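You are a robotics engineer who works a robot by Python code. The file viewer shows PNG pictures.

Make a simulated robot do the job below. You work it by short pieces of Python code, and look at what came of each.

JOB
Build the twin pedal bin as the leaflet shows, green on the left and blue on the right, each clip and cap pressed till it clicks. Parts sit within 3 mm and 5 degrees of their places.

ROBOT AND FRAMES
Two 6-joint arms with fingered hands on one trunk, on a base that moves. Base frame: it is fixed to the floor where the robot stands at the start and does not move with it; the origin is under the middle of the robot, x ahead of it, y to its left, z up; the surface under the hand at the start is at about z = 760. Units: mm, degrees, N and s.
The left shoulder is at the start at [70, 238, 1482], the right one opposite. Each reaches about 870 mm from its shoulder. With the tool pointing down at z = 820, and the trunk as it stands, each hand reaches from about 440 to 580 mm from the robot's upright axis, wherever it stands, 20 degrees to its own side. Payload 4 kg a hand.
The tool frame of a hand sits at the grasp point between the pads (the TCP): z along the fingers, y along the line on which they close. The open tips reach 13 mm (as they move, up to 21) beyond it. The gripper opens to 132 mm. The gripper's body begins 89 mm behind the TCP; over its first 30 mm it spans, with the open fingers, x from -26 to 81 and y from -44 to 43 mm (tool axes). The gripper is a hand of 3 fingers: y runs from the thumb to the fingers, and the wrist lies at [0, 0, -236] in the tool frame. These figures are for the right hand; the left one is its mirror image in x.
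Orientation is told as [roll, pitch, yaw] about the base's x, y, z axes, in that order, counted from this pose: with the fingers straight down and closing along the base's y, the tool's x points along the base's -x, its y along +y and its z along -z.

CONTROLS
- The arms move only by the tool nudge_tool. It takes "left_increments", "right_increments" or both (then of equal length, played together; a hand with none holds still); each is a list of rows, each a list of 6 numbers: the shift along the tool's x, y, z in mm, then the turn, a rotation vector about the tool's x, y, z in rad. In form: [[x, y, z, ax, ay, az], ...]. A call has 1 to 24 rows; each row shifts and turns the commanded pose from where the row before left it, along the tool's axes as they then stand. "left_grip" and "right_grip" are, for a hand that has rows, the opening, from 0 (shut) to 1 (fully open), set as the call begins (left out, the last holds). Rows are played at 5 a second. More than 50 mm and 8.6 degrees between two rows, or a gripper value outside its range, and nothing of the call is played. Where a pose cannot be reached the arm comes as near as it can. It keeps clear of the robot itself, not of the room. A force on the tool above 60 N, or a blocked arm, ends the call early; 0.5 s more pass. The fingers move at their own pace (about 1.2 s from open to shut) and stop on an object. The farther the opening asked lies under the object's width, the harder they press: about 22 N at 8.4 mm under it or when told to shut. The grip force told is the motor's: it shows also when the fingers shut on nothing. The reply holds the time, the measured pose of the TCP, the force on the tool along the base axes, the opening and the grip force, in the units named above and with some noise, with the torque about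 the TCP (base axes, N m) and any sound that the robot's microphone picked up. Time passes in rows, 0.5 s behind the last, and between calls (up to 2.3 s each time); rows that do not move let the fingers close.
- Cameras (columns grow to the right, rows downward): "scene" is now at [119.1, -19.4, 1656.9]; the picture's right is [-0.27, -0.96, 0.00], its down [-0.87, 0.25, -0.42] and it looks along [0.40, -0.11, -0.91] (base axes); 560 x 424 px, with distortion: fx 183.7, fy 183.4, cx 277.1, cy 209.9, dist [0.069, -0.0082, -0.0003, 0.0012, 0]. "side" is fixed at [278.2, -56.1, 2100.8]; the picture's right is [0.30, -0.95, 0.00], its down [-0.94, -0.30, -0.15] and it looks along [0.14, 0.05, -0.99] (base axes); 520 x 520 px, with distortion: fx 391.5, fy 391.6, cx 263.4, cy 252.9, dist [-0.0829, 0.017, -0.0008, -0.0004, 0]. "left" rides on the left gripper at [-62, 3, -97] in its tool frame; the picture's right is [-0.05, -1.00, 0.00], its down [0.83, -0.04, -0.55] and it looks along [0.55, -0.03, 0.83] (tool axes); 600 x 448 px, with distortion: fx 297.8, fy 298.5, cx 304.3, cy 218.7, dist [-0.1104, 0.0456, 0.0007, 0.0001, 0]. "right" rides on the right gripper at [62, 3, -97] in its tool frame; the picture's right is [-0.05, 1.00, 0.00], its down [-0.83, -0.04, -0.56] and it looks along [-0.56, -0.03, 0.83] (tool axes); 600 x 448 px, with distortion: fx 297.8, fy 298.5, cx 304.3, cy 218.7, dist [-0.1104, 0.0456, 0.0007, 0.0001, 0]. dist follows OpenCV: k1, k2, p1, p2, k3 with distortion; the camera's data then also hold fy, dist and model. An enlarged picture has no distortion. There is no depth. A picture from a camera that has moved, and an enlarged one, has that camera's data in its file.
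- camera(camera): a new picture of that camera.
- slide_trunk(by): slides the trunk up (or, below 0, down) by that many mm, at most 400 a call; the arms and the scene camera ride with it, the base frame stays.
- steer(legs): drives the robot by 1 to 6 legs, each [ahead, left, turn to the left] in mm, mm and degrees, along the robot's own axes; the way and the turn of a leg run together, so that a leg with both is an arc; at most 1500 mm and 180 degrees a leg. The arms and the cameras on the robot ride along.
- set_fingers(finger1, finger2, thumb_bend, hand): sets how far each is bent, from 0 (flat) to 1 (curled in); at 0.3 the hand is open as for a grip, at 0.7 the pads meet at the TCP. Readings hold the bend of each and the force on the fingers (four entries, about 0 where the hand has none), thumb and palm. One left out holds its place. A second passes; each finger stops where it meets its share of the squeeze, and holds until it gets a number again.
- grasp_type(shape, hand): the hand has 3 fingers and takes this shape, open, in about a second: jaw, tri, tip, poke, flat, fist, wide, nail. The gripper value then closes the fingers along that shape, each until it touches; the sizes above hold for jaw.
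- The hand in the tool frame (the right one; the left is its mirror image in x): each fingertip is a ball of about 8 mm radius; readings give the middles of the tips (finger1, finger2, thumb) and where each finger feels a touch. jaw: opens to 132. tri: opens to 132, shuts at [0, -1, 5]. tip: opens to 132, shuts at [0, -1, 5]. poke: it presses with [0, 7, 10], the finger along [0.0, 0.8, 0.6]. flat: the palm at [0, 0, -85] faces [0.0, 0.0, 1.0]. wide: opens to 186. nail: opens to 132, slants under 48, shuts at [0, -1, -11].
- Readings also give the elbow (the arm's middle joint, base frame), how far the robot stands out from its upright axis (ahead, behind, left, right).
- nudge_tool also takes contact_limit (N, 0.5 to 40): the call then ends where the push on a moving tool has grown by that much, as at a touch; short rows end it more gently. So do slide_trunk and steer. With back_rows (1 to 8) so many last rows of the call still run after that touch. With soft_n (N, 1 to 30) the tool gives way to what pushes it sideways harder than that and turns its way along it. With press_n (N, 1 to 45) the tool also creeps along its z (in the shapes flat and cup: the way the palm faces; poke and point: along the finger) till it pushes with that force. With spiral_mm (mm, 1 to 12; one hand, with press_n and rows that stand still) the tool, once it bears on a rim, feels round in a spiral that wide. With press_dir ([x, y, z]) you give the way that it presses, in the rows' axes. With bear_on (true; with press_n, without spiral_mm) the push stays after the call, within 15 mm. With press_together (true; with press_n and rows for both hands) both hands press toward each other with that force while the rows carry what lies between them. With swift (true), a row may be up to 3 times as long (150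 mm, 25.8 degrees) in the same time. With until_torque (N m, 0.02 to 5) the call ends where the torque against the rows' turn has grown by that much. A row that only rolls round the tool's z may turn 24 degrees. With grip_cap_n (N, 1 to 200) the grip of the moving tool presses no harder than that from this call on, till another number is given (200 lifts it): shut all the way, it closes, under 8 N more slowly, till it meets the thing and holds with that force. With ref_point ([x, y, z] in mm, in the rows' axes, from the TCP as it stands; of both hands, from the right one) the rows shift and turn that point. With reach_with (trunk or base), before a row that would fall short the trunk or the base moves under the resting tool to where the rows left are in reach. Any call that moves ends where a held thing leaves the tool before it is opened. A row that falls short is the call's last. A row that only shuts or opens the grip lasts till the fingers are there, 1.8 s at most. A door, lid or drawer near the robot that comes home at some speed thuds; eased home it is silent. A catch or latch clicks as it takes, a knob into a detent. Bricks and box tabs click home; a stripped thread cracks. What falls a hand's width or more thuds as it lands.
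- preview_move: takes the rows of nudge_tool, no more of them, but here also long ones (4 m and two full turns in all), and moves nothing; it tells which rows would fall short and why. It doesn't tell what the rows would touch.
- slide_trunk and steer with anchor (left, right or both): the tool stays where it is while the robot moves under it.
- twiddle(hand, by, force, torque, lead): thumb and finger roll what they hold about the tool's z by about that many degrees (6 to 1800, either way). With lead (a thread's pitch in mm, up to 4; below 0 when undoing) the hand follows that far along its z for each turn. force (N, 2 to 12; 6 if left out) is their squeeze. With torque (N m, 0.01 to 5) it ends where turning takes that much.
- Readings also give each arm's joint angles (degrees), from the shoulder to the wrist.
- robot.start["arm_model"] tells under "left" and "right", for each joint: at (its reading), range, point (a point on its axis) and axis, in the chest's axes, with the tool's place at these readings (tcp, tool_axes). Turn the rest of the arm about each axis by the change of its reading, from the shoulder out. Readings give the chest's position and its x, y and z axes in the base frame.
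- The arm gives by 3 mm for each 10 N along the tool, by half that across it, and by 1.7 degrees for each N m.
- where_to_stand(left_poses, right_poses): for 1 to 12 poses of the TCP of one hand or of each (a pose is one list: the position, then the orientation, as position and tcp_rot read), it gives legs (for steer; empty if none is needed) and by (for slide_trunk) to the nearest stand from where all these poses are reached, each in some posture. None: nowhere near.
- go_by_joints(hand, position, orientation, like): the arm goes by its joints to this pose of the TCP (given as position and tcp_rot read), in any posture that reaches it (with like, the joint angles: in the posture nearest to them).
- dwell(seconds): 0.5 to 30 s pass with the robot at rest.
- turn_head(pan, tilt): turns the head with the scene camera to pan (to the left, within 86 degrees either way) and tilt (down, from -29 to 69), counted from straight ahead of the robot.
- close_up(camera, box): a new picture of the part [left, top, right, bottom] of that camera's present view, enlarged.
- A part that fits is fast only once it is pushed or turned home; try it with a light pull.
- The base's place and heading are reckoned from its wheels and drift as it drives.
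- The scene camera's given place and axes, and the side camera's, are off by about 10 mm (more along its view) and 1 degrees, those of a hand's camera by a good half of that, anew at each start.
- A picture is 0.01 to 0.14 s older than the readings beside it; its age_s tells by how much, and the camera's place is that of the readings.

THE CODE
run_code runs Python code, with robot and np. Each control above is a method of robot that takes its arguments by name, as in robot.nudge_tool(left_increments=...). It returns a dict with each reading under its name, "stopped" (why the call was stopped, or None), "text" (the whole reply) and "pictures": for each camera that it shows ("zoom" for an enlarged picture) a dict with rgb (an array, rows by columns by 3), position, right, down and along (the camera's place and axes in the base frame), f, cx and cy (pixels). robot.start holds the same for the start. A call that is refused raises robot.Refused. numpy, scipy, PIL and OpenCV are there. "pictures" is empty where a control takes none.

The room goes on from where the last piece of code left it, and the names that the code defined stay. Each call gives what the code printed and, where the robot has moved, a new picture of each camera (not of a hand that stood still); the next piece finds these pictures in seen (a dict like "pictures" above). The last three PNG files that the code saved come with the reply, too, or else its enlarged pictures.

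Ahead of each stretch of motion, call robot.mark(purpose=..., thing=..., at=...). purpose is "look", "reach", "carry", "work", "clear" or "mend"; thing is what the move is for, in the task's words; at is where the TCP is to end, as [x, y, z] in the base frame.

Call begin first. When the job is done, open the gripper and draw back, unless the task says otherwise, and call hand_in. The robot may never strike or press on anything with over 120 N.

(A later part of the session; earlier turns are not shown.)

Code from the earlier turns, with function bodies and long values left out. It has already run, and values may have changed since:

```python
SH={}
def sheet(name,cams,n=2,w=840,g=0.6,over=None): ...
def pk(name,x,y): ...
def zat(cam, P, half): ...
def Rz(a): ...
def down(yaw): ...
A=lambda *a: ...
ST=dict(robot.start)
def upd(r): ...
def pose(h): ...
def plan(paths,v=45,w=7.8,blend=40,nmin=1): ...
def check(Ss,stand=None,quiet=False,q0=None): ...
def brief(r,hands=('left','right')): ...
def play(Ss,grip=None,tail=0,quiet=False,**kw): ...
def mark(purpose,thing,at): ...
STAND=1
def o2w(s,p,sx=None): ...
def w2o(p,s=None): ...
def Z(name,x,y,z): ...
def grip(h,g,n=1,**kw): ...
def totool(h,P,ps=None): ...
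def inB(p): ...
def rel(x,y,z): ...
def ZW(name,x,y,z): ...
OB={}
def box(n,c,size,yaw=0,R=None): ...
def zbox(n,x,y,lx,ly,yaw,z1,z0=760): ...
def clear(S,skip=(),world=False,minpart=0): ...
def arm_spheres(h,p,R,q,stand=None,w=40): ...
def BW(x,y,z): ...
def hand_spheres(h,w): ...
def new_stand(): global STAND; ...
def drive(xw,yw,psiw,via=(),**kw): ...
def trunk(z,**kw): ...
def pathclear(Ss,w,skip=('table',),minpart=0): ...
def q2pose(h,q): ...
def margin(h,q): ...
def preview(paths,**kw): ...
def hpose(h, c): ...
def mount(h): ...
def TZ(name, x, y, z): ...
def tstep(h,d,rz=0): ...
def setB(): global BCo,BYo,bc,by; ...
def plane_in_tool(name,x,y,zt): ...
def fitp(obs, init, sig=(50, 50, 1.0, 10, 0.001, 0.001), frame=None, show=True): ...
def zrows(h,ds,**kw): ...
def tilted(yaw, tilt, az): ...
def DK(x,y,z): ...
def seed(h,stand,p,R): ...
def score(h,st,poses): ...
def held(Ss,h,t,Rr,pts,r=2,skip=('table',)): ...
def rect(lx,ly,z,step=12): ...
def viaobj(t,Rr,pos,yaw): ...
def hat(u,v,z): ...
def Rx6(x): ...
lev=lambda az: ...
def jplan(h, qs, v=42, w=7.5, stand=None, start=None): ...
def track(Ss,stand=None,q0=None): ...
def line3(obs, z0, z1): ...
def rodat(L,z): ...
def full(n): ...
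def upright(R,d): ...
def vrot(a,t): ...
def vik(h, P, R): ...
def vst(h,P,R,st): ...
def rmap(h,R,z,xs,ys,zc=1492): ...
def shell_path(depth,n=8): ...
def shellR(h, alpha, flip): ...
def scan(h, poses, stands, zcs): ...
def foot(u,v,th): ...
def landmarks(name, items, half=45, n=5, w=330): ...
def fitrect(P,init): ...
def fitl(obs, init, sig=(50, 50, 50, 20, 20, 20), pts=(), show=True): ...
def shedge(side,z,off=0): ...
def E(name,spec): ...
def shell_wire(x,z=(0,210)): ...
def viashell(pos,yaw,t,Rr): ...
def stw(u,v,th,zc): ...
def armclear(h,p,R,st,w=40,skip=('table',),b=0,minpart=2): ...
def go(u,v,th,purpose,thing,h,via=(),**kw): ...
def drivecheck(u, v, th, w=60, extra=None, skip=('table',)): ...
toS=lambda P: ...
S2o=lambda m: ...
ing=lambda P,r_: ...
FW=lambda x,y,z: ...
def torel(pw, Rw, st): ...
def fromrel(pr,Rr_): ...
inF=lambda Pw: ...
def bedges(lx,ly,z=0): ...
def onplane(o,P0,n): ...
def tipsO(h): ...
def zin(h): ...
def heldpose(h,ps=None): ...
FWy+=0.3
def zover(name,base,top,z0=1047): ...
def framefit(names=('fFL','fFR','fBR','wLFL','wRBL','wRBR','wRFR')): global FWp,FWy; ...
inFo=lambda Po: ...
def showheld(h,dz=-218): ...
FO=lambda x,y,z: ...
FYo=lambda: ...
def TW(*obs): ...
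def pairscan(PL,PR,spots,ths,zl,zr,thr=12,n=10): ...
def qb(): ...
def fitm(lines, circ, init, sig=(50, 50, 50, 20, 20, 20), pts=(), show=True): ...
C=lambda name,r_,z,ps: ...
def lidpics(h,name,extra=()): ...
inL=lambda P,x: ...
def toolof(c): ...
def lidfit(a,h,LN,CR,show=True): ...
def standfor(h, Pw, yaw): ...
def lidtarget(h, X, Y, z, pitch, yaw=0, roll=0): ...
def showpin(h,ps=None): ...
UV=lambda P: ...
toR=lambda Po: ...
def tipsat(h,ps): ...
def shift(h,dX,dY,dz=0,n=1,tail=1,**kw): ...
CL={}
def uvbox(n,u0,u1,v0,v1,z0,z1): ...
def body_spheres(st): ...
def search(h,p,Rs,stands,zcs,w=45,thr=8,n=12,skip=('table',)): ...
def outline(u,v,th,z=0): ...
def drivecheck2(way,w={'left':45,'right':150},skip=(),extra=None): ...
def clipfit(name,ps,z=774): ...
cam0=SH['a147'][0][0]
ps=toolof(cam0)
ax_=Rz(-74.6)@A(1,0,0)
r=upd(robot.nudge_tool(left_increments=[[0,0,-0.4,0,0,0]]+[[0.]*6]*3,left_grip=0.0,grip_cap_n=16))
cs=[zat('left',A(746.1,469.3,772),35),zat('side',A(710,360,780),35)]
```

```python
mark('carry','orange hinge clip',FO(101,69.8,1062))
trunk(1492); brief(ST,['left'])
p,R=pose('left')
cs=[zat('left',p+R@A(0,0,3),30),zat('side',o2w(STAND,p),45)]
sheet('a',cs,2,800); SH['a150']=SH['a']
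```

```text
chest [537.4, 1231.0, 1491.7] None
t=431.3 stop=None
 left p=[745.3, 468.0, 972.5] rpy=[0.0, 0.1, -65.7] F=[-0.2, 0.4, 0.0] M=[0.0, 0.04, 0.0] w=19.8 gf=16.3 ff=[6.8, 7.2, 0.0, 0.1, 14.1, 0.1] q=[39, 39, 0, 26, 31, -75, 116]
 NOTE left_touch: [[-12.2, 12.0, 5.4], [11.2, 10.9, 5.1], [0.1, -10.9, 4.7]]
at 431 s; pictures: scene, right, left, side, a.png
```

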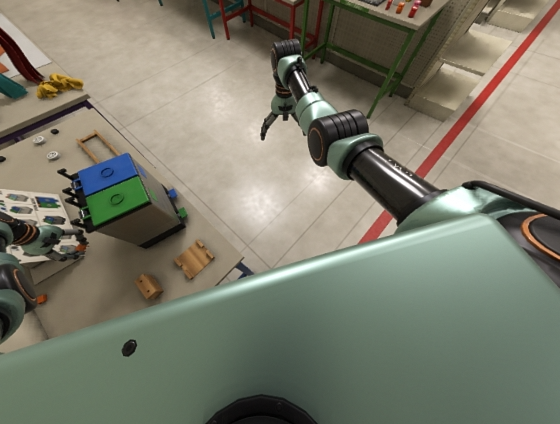

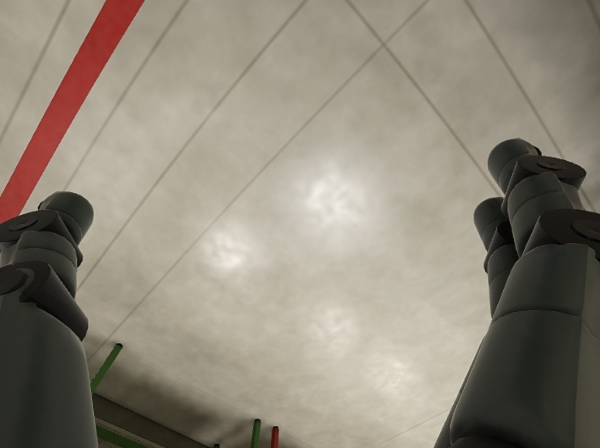

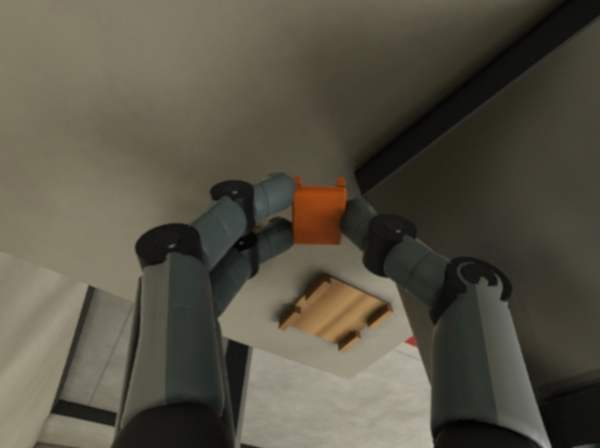

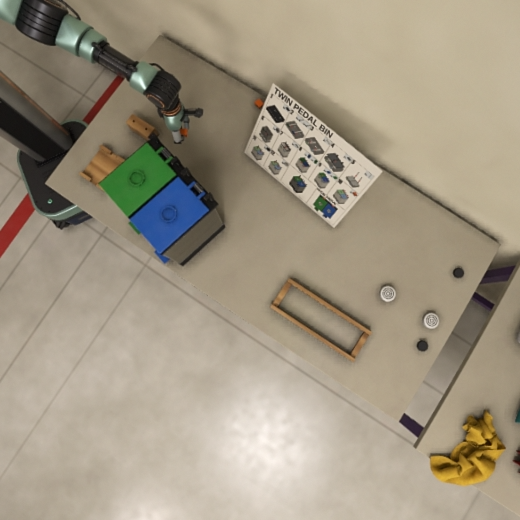

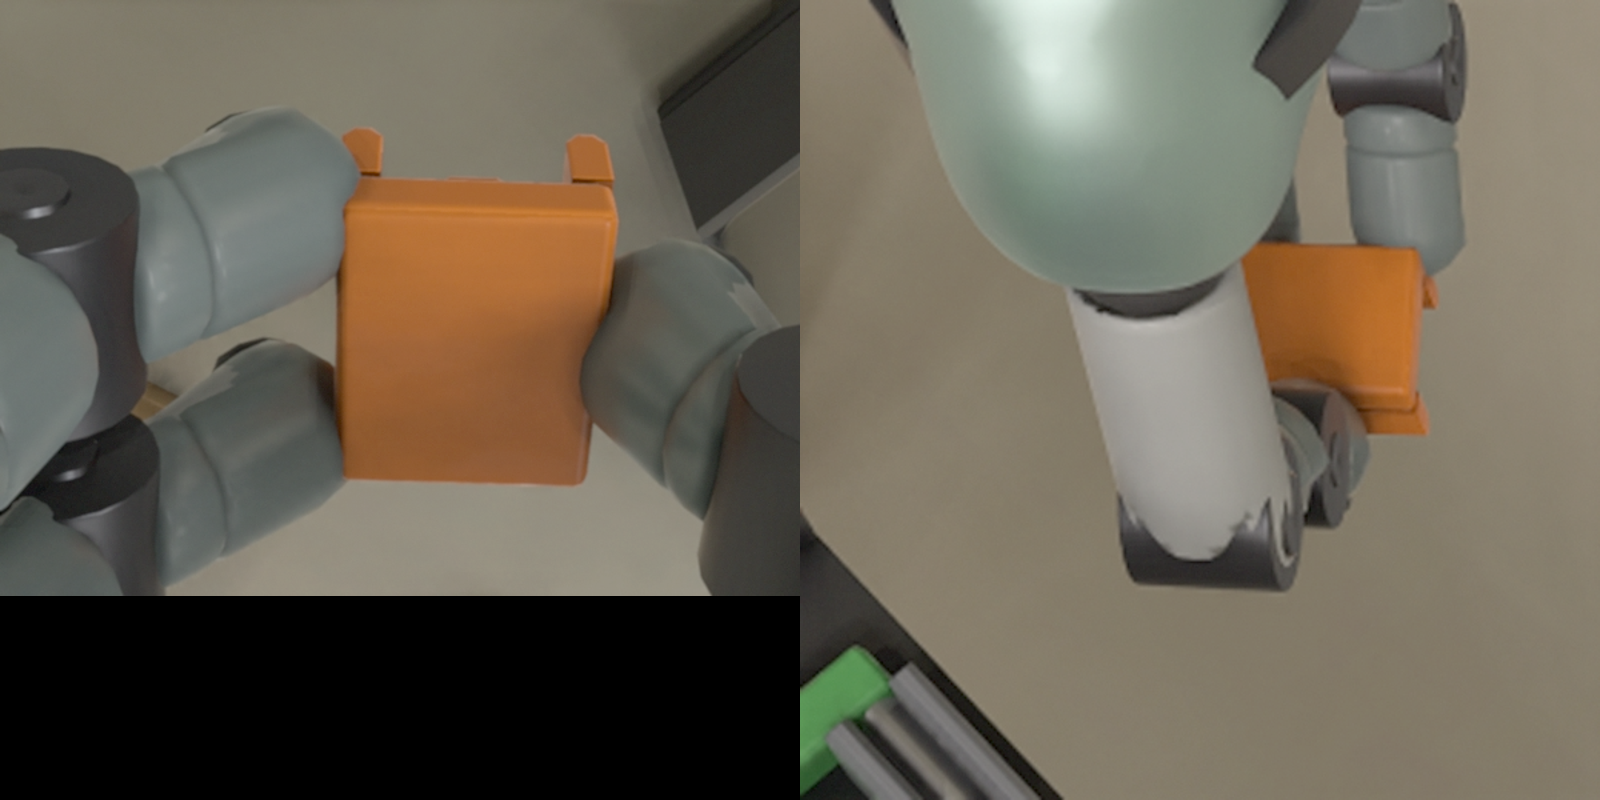

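```python
def intool(name,x,y,zt):
    cam,uv=pk(name,x,y); pt,Rt=toolof(cam); return Rt.T@(onplane((name,x,y),pt+Rt@A(0,0,zt),Rt[:,2])-pt)
def clipin(name,ps,tips_,zt=0.6):
    P=np.array([intool(name,x,y,zt) for x,y in ps]); c=P.mean(0); e=(P[2]-P[1])+(P[3]-P[0]); d=(P[1]-P[0])+(P[2]-P[3])
    print(name,'top centre',c,'yaw',round(np.degrees(np.arctan2(e[1],e[0])),1),round(np.degrees(np.arctan2(d[0],-d[1])),1),[round(float(np.linalg.norm(P[i]-P[i-1])),1) for i in (1,2,3,0)],'leg tips',[np.round(intool(name,x,y,zt+13.8),1) for x,y in tips_]); return c
clipin('a149',[(373,234),(606,240),(579,470),(372,463)],[(388,162),(581,169)])
cT=clipin('a150',[(346,211),(617,217),(585,486),(343,478)],[(363,128),(588,135)])
Rs_=down(FYo()-90)
W=[(FO(185,122,1060),down(-75)),(FO(160,85,1100),down(FYo()-85)),(FO(101,69.8,1088),Rs_)]
Ss=preview({'left':W},v=35); pathclear(Ss,20)
print([np.round(inFo(p)).tolist() for p,R in Ss['left']])
```

```text
a149 top centre [ 0.7 -0.6  0.6] yaw -1.4 -0.4 [21.5, 27.2, 21.5, 26.9] leg tips [array([-13.4,   9.3,  14.4]), array([-13.5, -10.2,  14.4])]
a150 top centre [ 0.5 -0.6  0.6] yaw -1.2 -0.5 [21.4, 27.2, 21.5, 26.8] leg tips [array([-13.4,   9.2,  14.4]), array([-13.6, -10.2,  14.4])]
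left rows 10 margins [11, 21, 27, 24, 22, 22, 21, 21, 21, 21] dq 10 q [ 47.  34.   0.  42.  22. -94.  83.]
every row is in reach
left clearance [('posts', (-12, 0, 8)), ('bin', (18, 0, 9)), ('block', (199, 0, 0)), ('leaf', (265, 0, 3))]
[[191.0, 127.0, 985.0], [189.0, 125.0, 1013.0], [185.0, 121.0, 1043.0], [180.0, 114.0, 1065.0], [174.0, 105.0, 1078.0], [167.0, 97.0, 1087.0], [155.0, 87.0, 1094.0], [128.0, 77.0, 1094.0], [109.0, 72.0, 1090.0], [101.0, 70.0, 1088.0]]
at 431 s; pictures: scene, side
```

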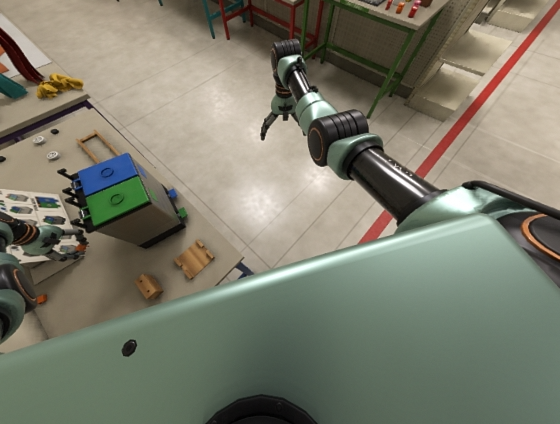

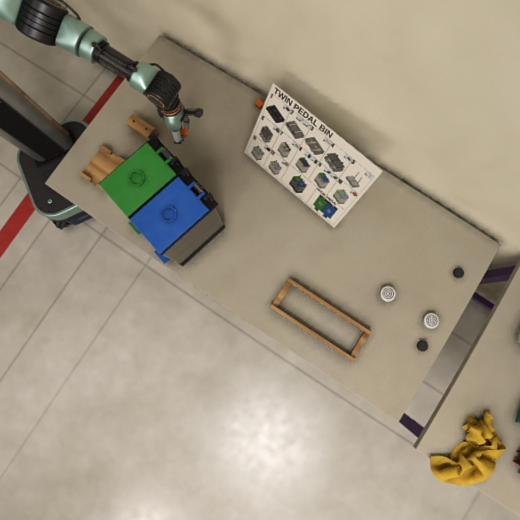

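```python
POSTS=OB.pop('posts')
for i,Y in enumerate((120,19.5,-19.5,-120)): box('post%d'%i,FW(100.3,Y,1069),(22,12,50),FWy)
Rs_=down(FYo()-90+0.8); pT=FO(101,69.8,1083)-Rs_@A(cT[0],cT[1],0)
W=[(FO(187,120,1050),down(-75)),(FO(165,78,1100),down(FYo()-87)),(pT,Rs_)]
Ss=plan({'left':W},v=30); check(Ss); pathclear(Ss,20)
r=play(Ss,tail=1)
cs=[zat('left',FO(101,69.8,1062),40),zat('side',FW(101,69.8,1062),45),full('left'),zat('scene',FO(101,69.8,1065),80)]
sheet('a',cs,2,800); SH['a151']=SH['a']; print(inFo(pose('left')[0]))
```

```text
left rows 10 margins [10, 19, 24, 25, 24, 22, 20, 22, 22, 22] dq 9 q [ 47.  34.   0.  41.  22. -93.  83.]
left clearance [('bin', (14, 0, 9)), ('post0', (25, 0, 9)), ('post1', (25, 0, 9))]
t=433.8 stop=None
 left p=[640.6, 445.3, 1083.4] rpy=[0.1, 0.2, -108.9] F=[-0.4, 0.2, -0.4] M=[0.01, 0.01, 0.02] w=19.7 gf=16.0 ff=[6.7, 7.2, 0.0, 0.1, 14.0, 0.0] q=[45, 34, 0, 44, 23, -94, 84]
 NOTE left_touch: [[-11.7, 11.3, 5.1], [11.1, 10.9, 5.3], [0.3, -10.8, 3.3]] | left joints allow a turn about the tool's z of: [250.0, -80.0]
[ 101.1   70.7 1083.4]
at 434 s; pictures: scene, left, side, a.png
```

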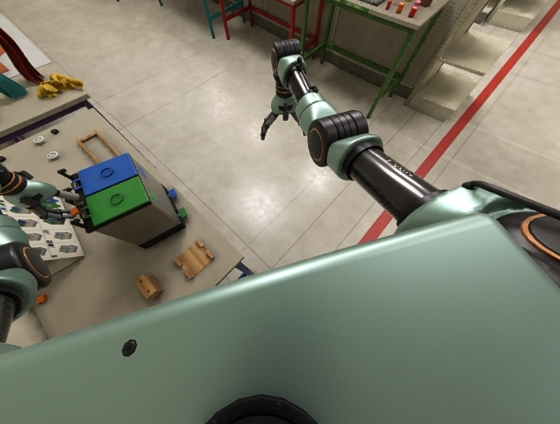

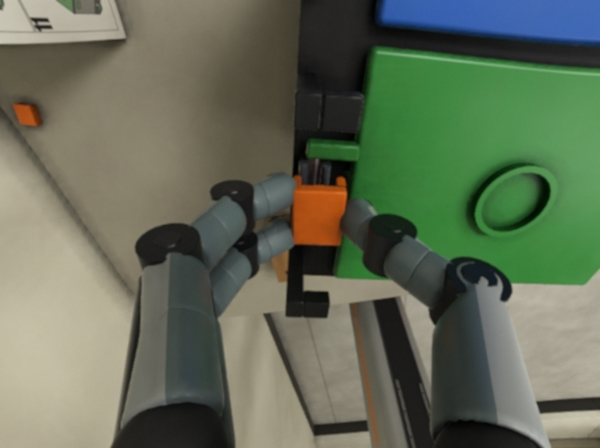

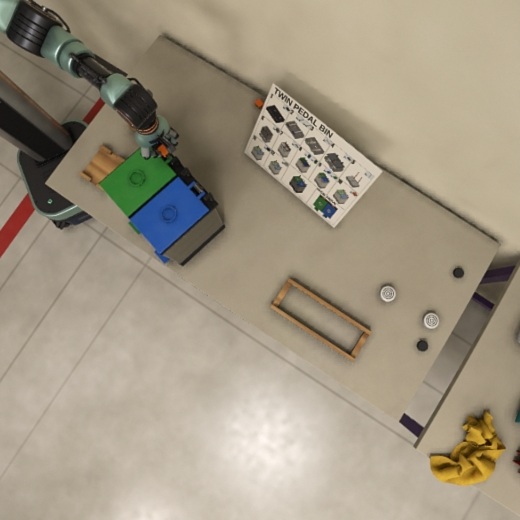

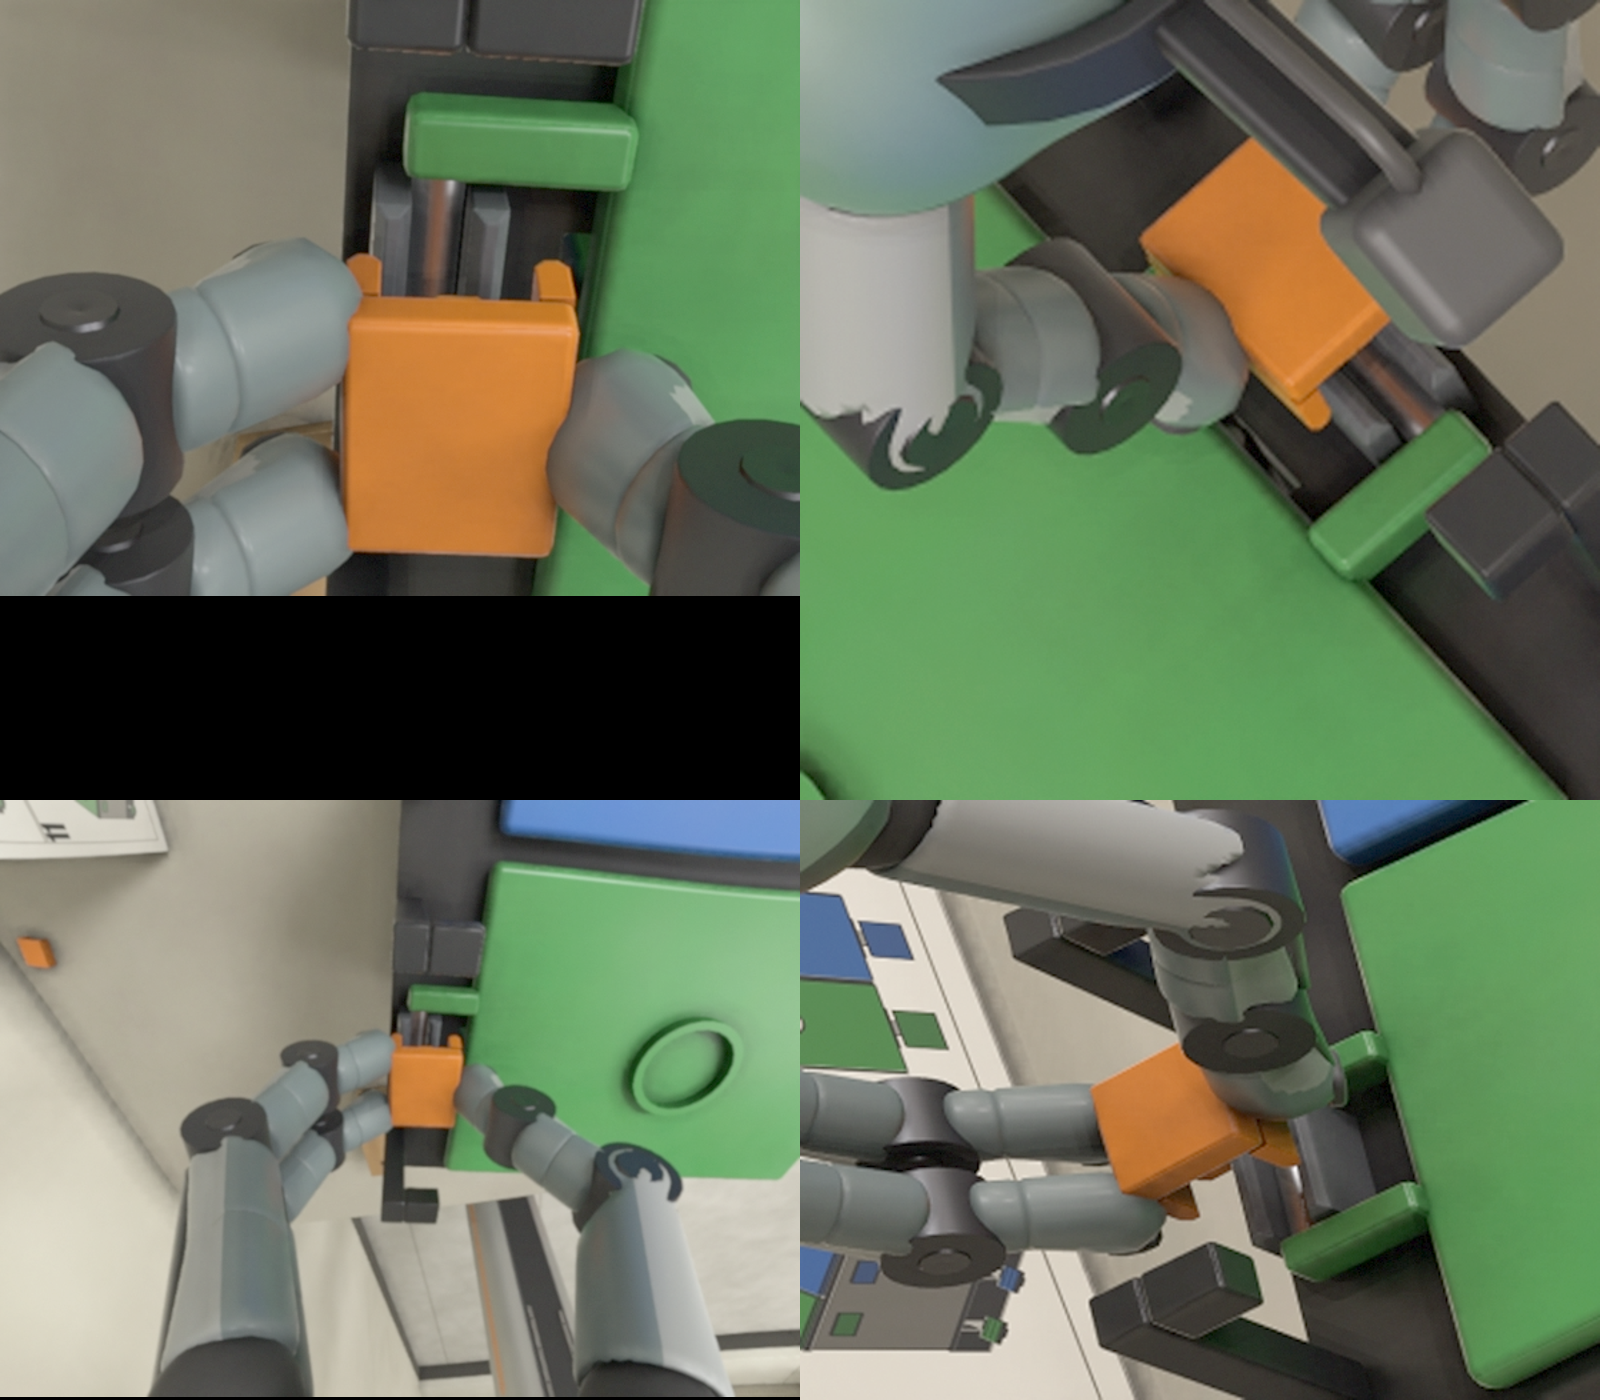

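```python
cam0=SH['a151'][0][0]; ps=toolof(cam0); print('tool',inFo(ps[0]),np.degrees(np.arctan2(-ps[1][1,0],-ps[1][0,0]))-FYo())
cT=clipin('a151',[(350,328),(578,334),(551,557),(348,551)],[(365,255),(553,261)])
print('clip (hand cam) in frame',inFo(ps[0]+ps[1]@cT))
for nm,(x,y,z) in dict(backtop=(390,217,1057),fronttop=(484,226,1057),backout=(372,215,1055.5),frontout=(509,222,1055.5),fr1=(349,60,1044.4),fr2=(343,250,1044.4),fr3=(327,590,1044.4),armin=(430,178,1054),armin2=(620,190,1054)).items(): print(nm,inFo(Z('a151',x,y,z)))
print('side: seat tops',inF(ZW('a151',1377,440,1057)),inF(ZW('a151',1449,380,1057)))
print('side: clip top',[np.round(inF(ZW('a151',x,y,1082.6)),1) for x,y in [(1253,139),(1140,238),(1288,380),(1380,303)]])
for a_,b_ in [((578,334),(1288,380)),((551,557),(1140,238)),((348,551),(1253,139)),((484,226),(1377,440)),((390,217),(1449,380))]:
    q,e=TW(('a151',*a_),('a151',*b_)); print(inF(q),np.round(e,2))
```

```text
tool [ 101.6   70.3 1082.5] -89.05934491944159
a151 top centre [ 0.8 -0.6  0.6] yaw -1.2 -0.5 [21.5, 27.0, 21.5, 26.8] leg tips [array([-13.5,   9.2,  14.4]), array([-13.7, -10.2,  14.4])]
clip (hand cam) in frame [ 101.    71.1 1081.9]
backtop [ 108.4   57.6 1057. ]
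fronttop [  98.   58. 1057.]
backout [ 110.4   58.1 1055.5]
frontout [  95.    58.  1055.5]
fr1 [ 113.8   44.5 1044.4]
fr2 [ 113.5   67.9 1044.4]
fr3 [ 113.5  122.3 1044.4]
armin [ 104.2   54.  1054. ]
armin2 [  82.9   54.1 1054. ]
side: seat tops [  95.    54.8 1057. ] [ 106.9   54.6 1057. ]
side: clip top [array([ 107.1,   82.8, 1082.6]), array([  88.5,   82.5, 1082.6]), array([  89.9,   56. , 1082.6]), array([ 104.8,   55.8, 1082.6])]
[  90.2   58.  1079.7] [0.5 0.5]
[  89.1   83.8 1081.6] [0.9 0.9]
[ 109.3   85.  1080.2] [2.1 2.1]
[  96.3   64.2 1040.1] [1.3 1.3]
[ 108.2   63.3 1041.4] [1.2 1.2]
at 434 s; pictures: none, as the robot has not moved
```

```python
def nud(h,dX,dY,dz,dyaw=0,n=3,tail=1,**kw):
    p,R=pose(h); d=R.T@(Rz(FYo())@A(dX,dY,dz))/n; w_=R.T@A(0,0,np.radians(dyaw))/n
    r=upd(robot.nudge_tool(**{h+'_increments':[[float(x) for x in np.r_[d,w_]] for _ in range(n)]+[[0.]*6]*tail},**kw)); brief(r,[h]); return r
r=nud('left',1.8,0.1,-8,-1.8,n=3,tail=2)
cs=[zat('left',FO(101,62,1058),30),zat('side',FW(101,65,1062),35),full('left'),zat('scene',FO(101,69.8,1065),60)]
sheet('a',cs,2,800); SH['a152']=SH['a']; print(inFo(pose('left')[0]))
```

```text
t=434.8 stop=None
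 left p=[642.1, 444.0, 1074.4] rpy=[0.0, 0.0, -110.9] F=[0.0, 0.1, -0.4] M=[-0.01, 0.02, 0.01] w=19.7 gf=16.0 ff=[6.7, 7.4, 0.0, 0.0, 14.0, 0.1] q=[45, 34, 0, 43, 24, -93, 82]
 NOTE left_mean force: [0.24, 0.18, 0.24] | left_touch: [[-12.6, 12.5, 4.6], [11.0, 11.2, 5.5], [0.2, -11.2, 3.5]] | right_mean force: [-0.04, -0.11, -0.07] | left joints allow a turn about the tool's z of: [250.0, -90.0]
[ 103.    70.  1074.4]
at 435 s; pictures: scene, left, side, a.png
```

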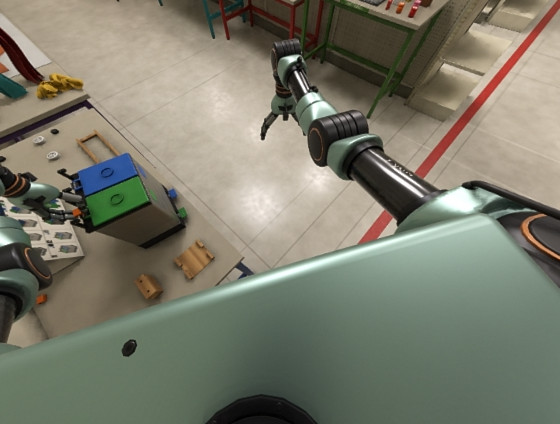

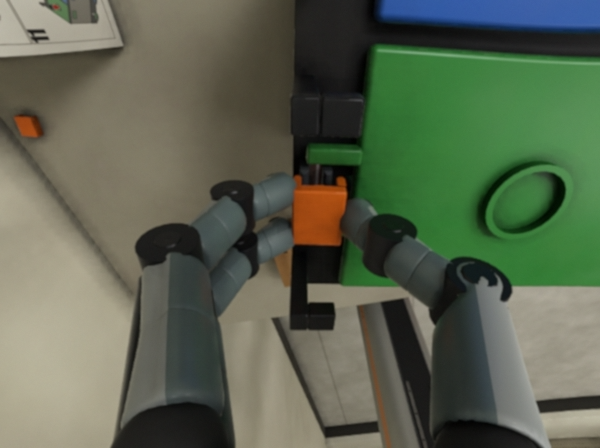

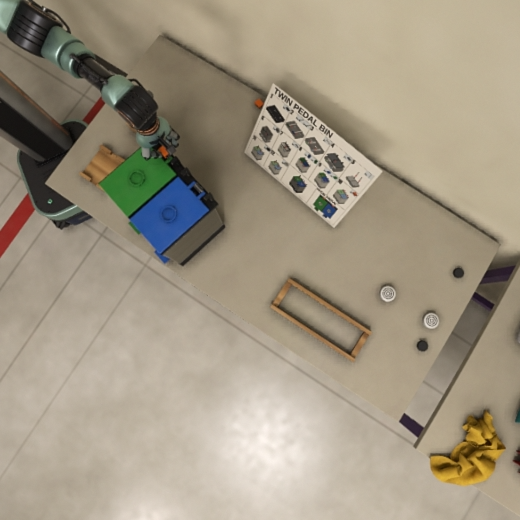

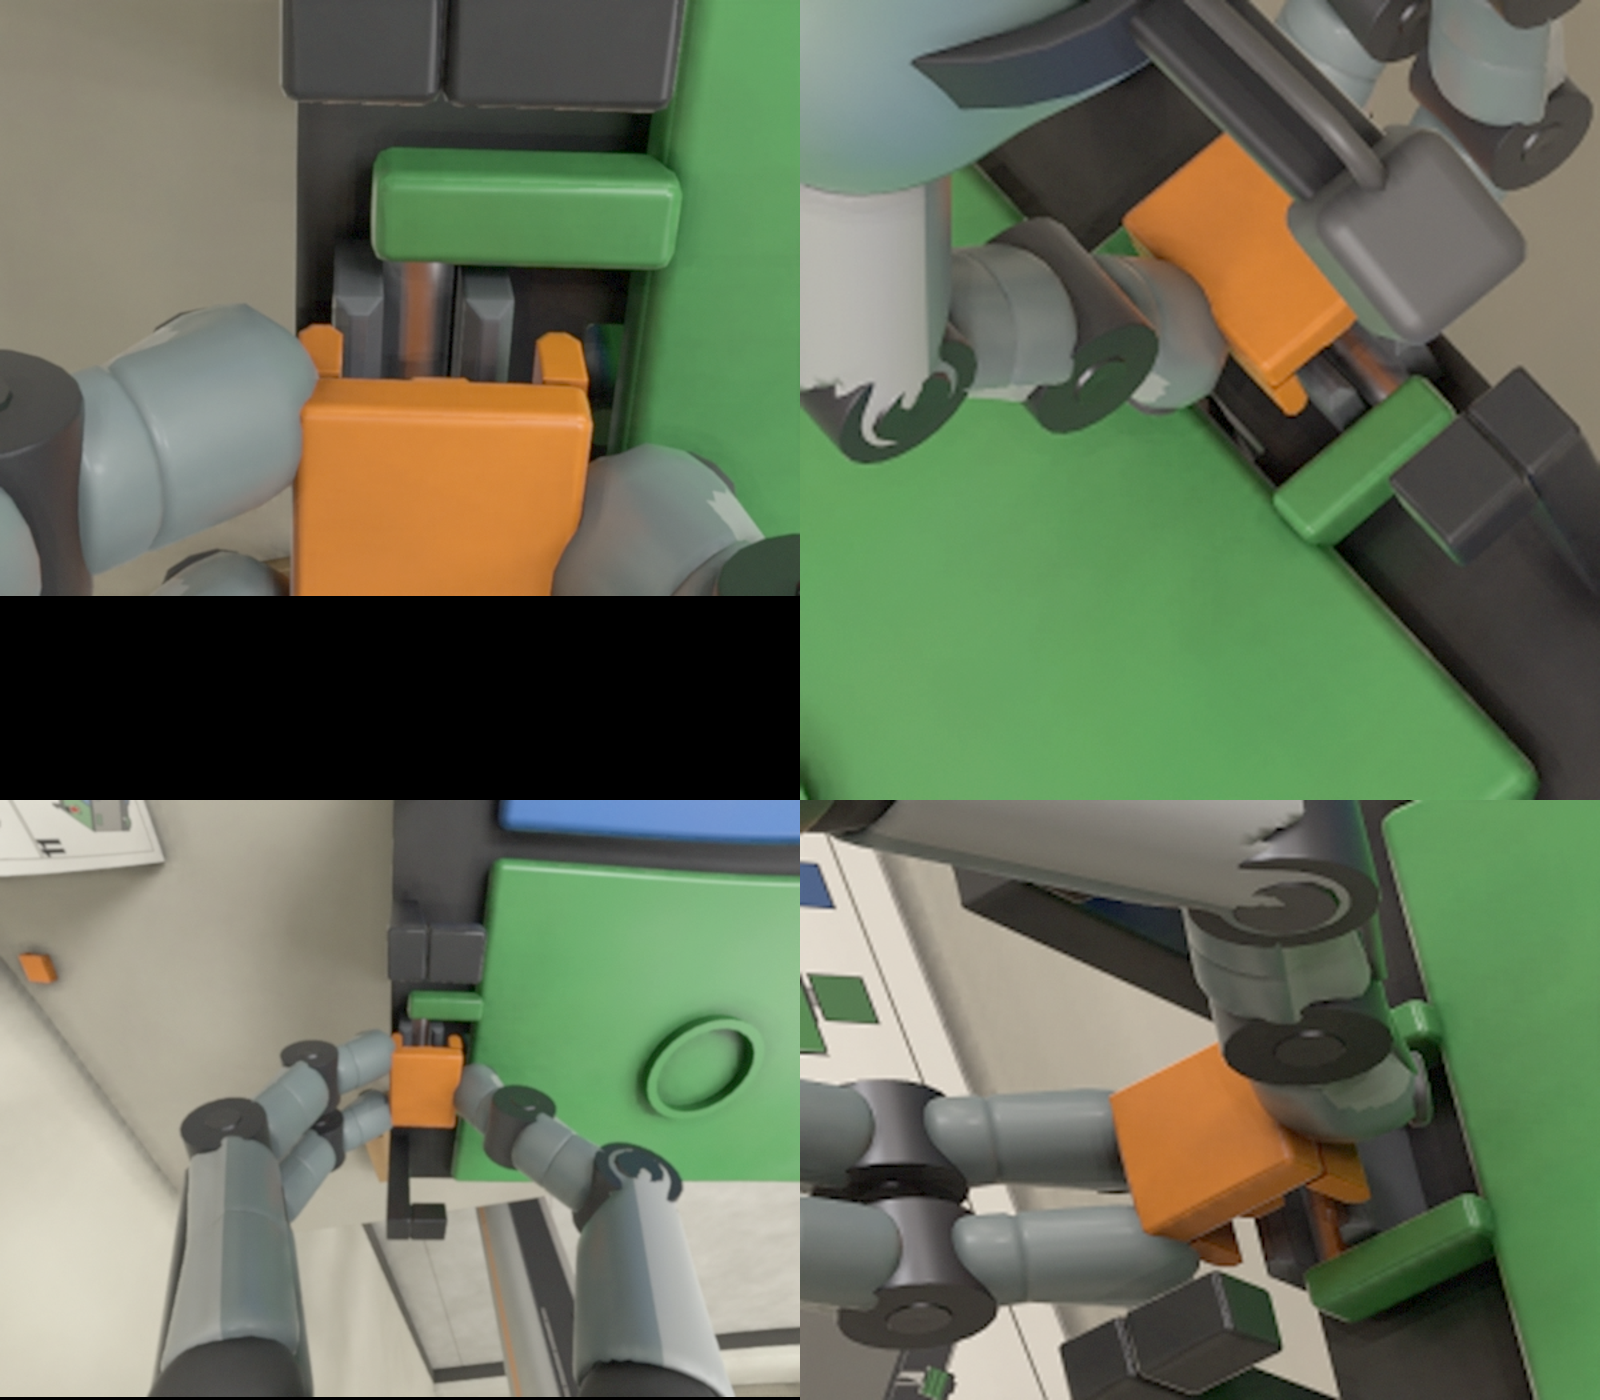

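```python
cam0=SH['a152'][0][0]; ps=toolof(cam0); zt=ps[0][2]; print('tool',inFo(ps[0]))
for nm,(x,y,z) in dict(backout=(333,315,1055.5),frontout=(514,322,1055.5),backtopend=(357,310,1057),fronttopend=(484,316,1057),backcham=(357,296,1055.7),armin=(420,260,1054),legL_in=(342,345,zt-11.5),legR_in=(536,349,zt-11.5),legL_tip=(320,324,zt-14.4),legR_tip=(560,333,zt-14.4)).items(): print(nm,inFo(Z('a152',x,y,z)))
print('side: seat tops',inF(ZW('a152',1347,413,1057)))
print('side: clip top',[np.round(inF(ZW('a152',x,y,zt-0.6)),1) for x,y in [(1124,212),(1268,362),(1352,305)]],'leg tip',inF(ZW('a152',1298,412,zt-14.4)))
```

```text
tool [ 104.    71.2 1076.1]
backout [ 112.1   59.4 1055.5]
frontout [  96.6   59.7 1055.5]
backtopend [ 110.1   58.2 1057. ]
fronttopend [  99.4   58.5 1057. ]
backcham [ 110.1   57.5 1055.7]
armin [ 104.9   54.9 1054. ]
legL_in [ 111.4   57.8 1064.6]
legR_in [  95.8   57.7 1064.6]
legL_tip [ 113.2   57.3 1061.7]
legR_tip [  93.6   57.6 1061.7]
side: seat tops [  94.9   53.5 1057. ]
side: clip top [array([  90.1,   83.6, 1075.5]), array([  90.5,   56.5, 1075.5]), array([ 103. ,   55. , 1075.5])] leg tip [  90.    55.6 1061.7]
at 435 s; pictures: none, as the robot has not moved
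```

```python
p,R=pose('left'); f_=lambda dX,dY,dz:[float(x) for x in R.T@(Rz(FYo())@A(dX,dY,dz))]+[0.]*3
rows=[f_(0.45,0.2,-0.5)]*2+[f_(0,0,-1.5)]*4+[[0.]*6]*2
r=upd(robot.nudge_tool(left_increments=rows,contact_limit=4)); brief(r,['left'])
cs=[zat('left',FO(103,62,1058),30),zat('side',FW(101,65,1062),35),zat('scene',FO(101,69.8,1065),60)]
sheet('a',cs,3,560); SH['a153']=SH['a']; print(inFo(pose('left')[0]))
```

```text
t=436.6 stop=None
 left p=[642.9, 445.2, 1067.5] rpy=[0.0, 0.0, -110.9] F=[-1.0, 0.0, 0.5] M=[-0.01, 0.01, 0.03] w=19.9 gf=17.0 ff=[6.3, 8.0, 0.0, 0.0, 14.5, 0.0] q=[45, 34, 0, 42, 24, -91, 82]
 NOTE left_mean force: [-0.28, -0.44, -0.35] | left_touch: [[-11.8, 11.6, 4.7], [10.5, 11.1, 3.4], [0.2, -11.7, 2.8]] | right_mean force: [-0.27, 0.07, 0.18] | left joints allow a turn about the tool's z of: [250.0, -90.0]
[ 103.3   71.4 1067.5]
at 437 s; pictures: scene, left, side, a.png
```

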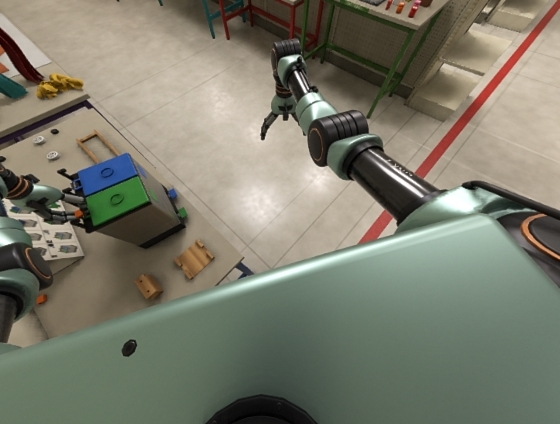

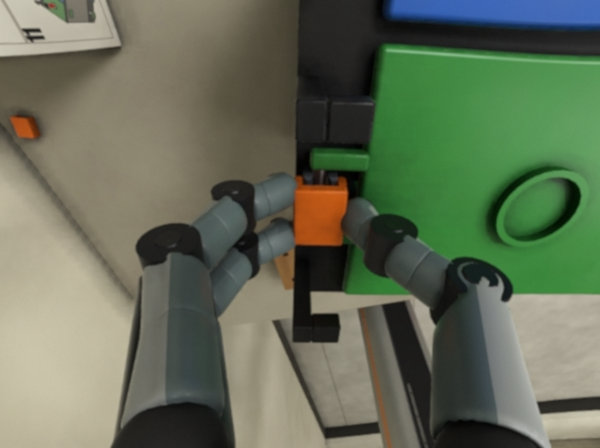

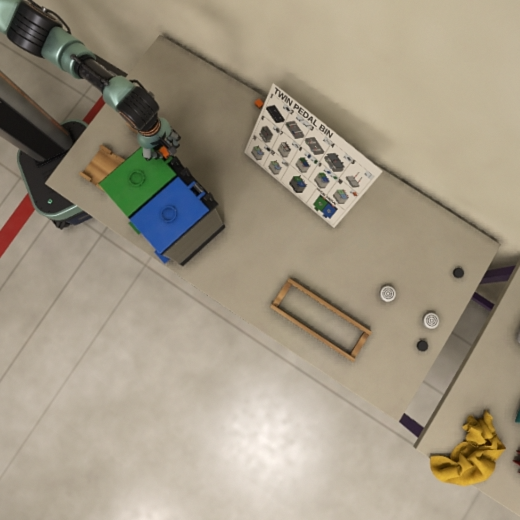

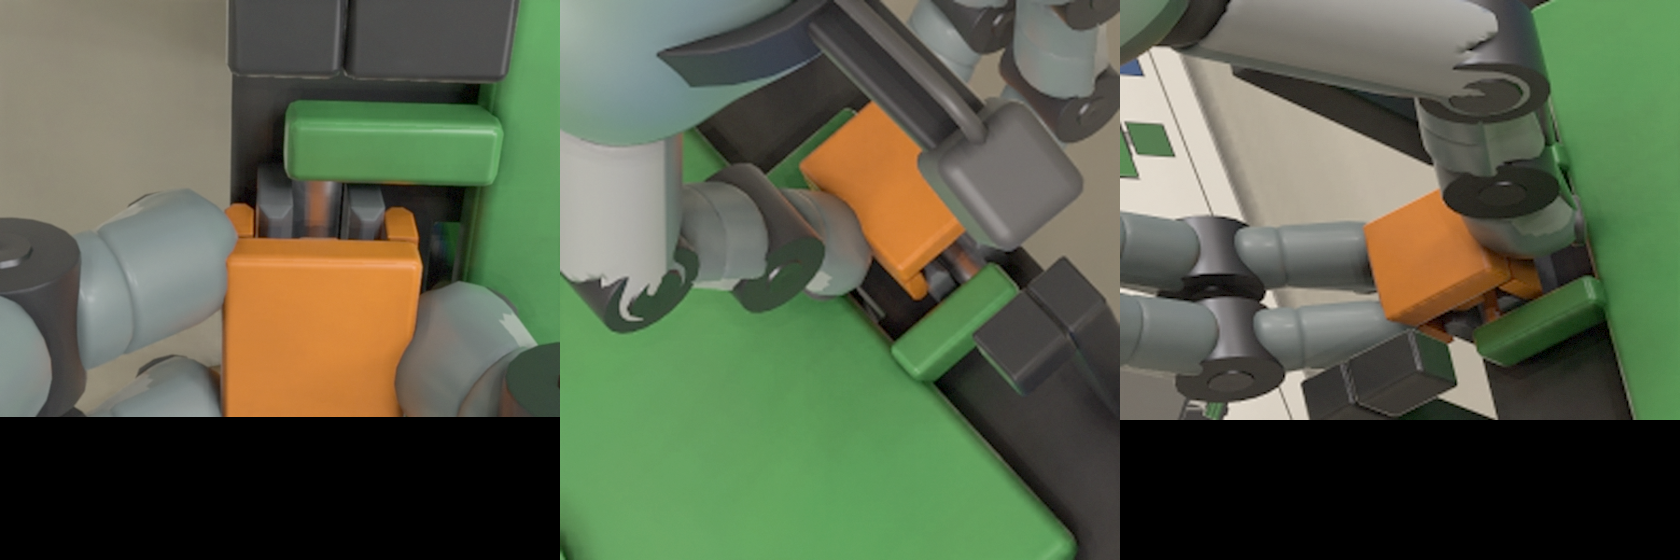

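```python
mark('work','orange hinge clip',FO(103,70.5,1061))
rows=[f_(0,-0.4,-1.0)]*2+[f_(0,0,-1.0)]*6+[[0.]*6]*2
r=upd(robot.nudge_tool(left_increments=rows,contact_limit=10)); brief(r,['left'])
cs=[zat('left',FO(103,62,1058),30),zat('side',FW(101,65,1062),35),zat('scene',FO(101,69.8,1060),60)]
sheet('a',cs,3,560); SH['a154']=SH['a']; print(inFo(pose('left')[0]))
```

```text
t=439.0 stop=stopped in row 9 (left hand): the force on the tool changed by as much as was asked; the commanded pose now lies on the row's line, as far along as the tool got
 left p=[643.1, 443.4, 1065.7] rpy=[-0.5, -0.1, -111.0] F=[-0.2, 0.2, 2.7] M=[0.05, 0.06, 0.02] w=21.0 gf=15.9 ff=[6.9, 7.9, 0.0, 0.0, 17.0, 0.0] q=[46, 34, 0, 40, 23, -91, 81]
 NOTE left_touch: [[-12.0, 11.9, 5.8], [11.0, 10.8, 4.0], [-0.1, -11.0, 3.2]] | left joints allow a turn about the tool's z of: [250.0, -90.0] | stopped in row 9 (left hand): the force on the tool changed by as much as was asked; the commanded pose now lies on the row's line, as far along as the tool got
[ 104.1   69.8 1065.7]
at 439 s; pictures: scene, side, a.png
```

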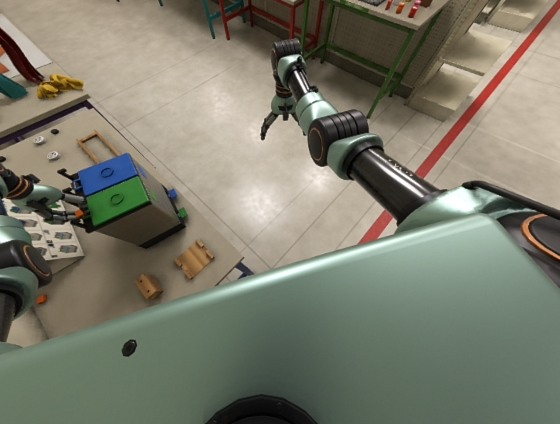

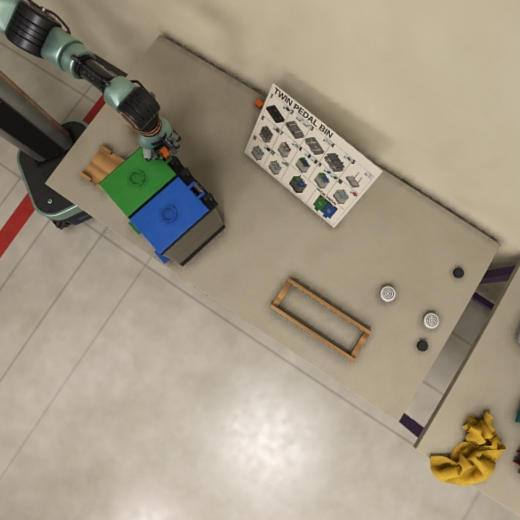

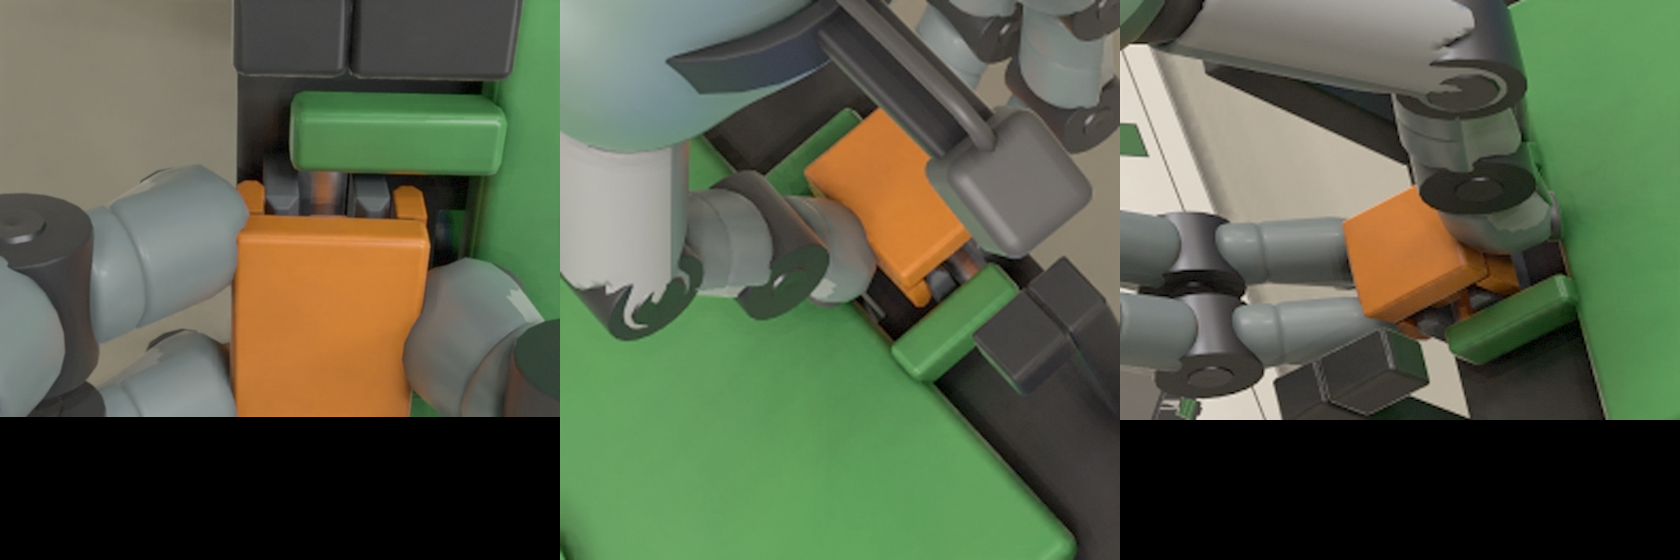

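```python
p,R=pose('left')
rows=[f_(0,0,-1.2)]*9+[[0.]*6]*1
r=upd(robot.nudge_tool(left_increments=rows,contact_limit=16,grip_cap_n=22,left_grip=0.0)); brief(r,['left'])
cs=[zat('left',FO(103,62,1058),30),zat('side',FW(101,65,1062),35),zat('scene',FO(101,69.8,1060),60)]
sheet('a',cs,3,560); SH['a155']=SH['a']; print(inFo(pose('left')[0]))
```

```text
t=441.5 stop=stopped in row 10 (left hand): the force on the tool changed by as much as was asked; the commanded pose now lies on the row's line, as far along as the tool got
 left p=[642.0, 442.9, 1066.6] rpy=[-0.9, -0.2, -110.8] F=[-0.4, 3.6, 3.2] M=[0.04, 0.01, 0.06] w=21.0 gf=21.5 ff=[10.2, 10.7, 0.0, 0.1, 24.2, 0.1] q=[47, 34, 0, 38, 23, -90, 80]
 NOTE left_touch: [[-12.4, 12.0, 4.2], [11.3, 10.7, 4.7], [-0.3, -10.7, 4.3]] | left joints allow a turn about the tool's z of: [250.0, -90.0] | stopped in row 10 (left hand): the force on the tool changed by as much as was asked; the commanded pose now lies on the row's line, as far along as the tool got
[ 103.3   68.9 1066.6]
at 441 s; pictures: scene, side, a.png
```

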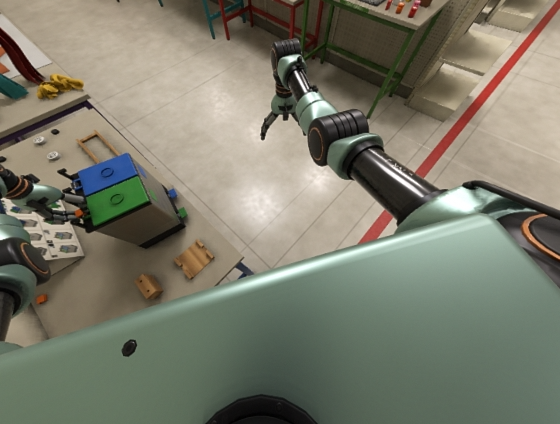

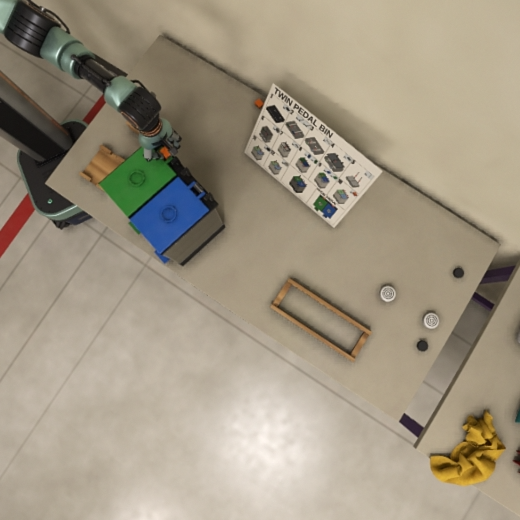

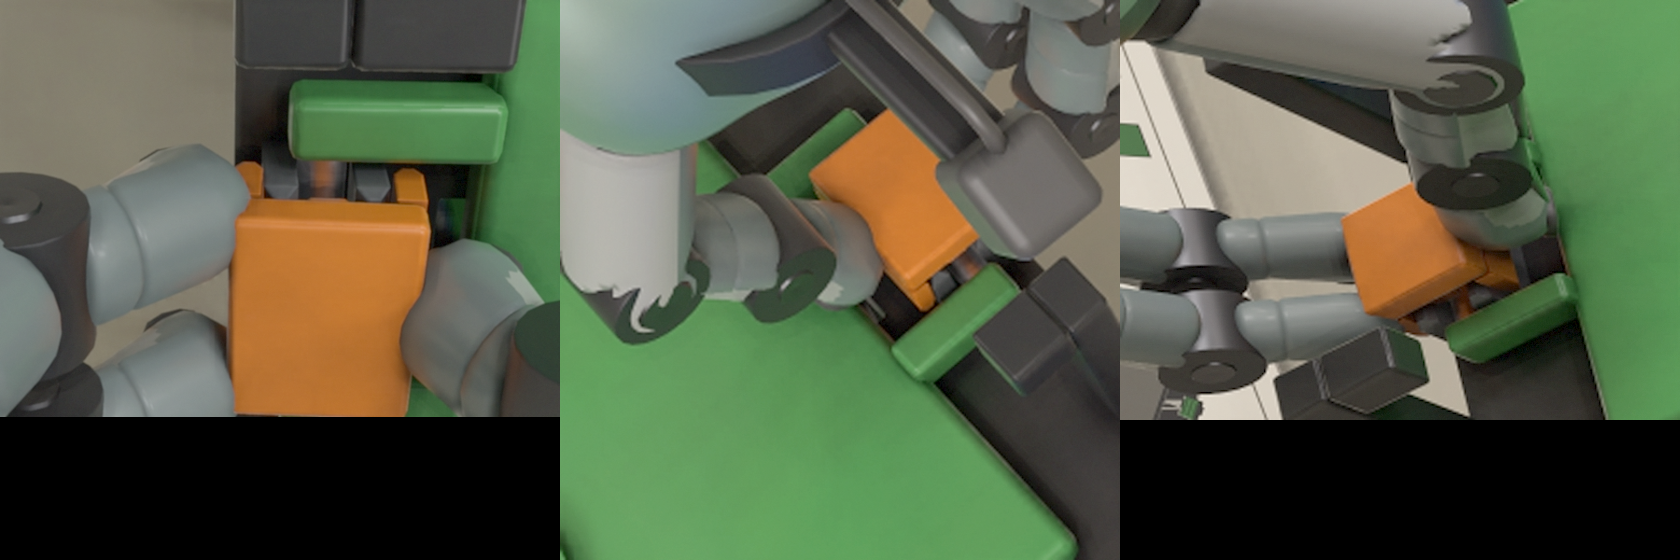

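```python
cs=[zat('left',FO(103,58,1058),18),zat('side',FW(98,60,1058),15),zat('scene',FO(103,82,1058),25),zat('scene',w2o(CL['oc2'][0]),25)]
sheet('a',cs,2,800,g=0.45); SH['a156']=SH['a']; print(inFo(toolof(cs[0])[0]))
```

```text
[ 103.8   67.5 1066.2]
at 441 s; pictures: a.png
```

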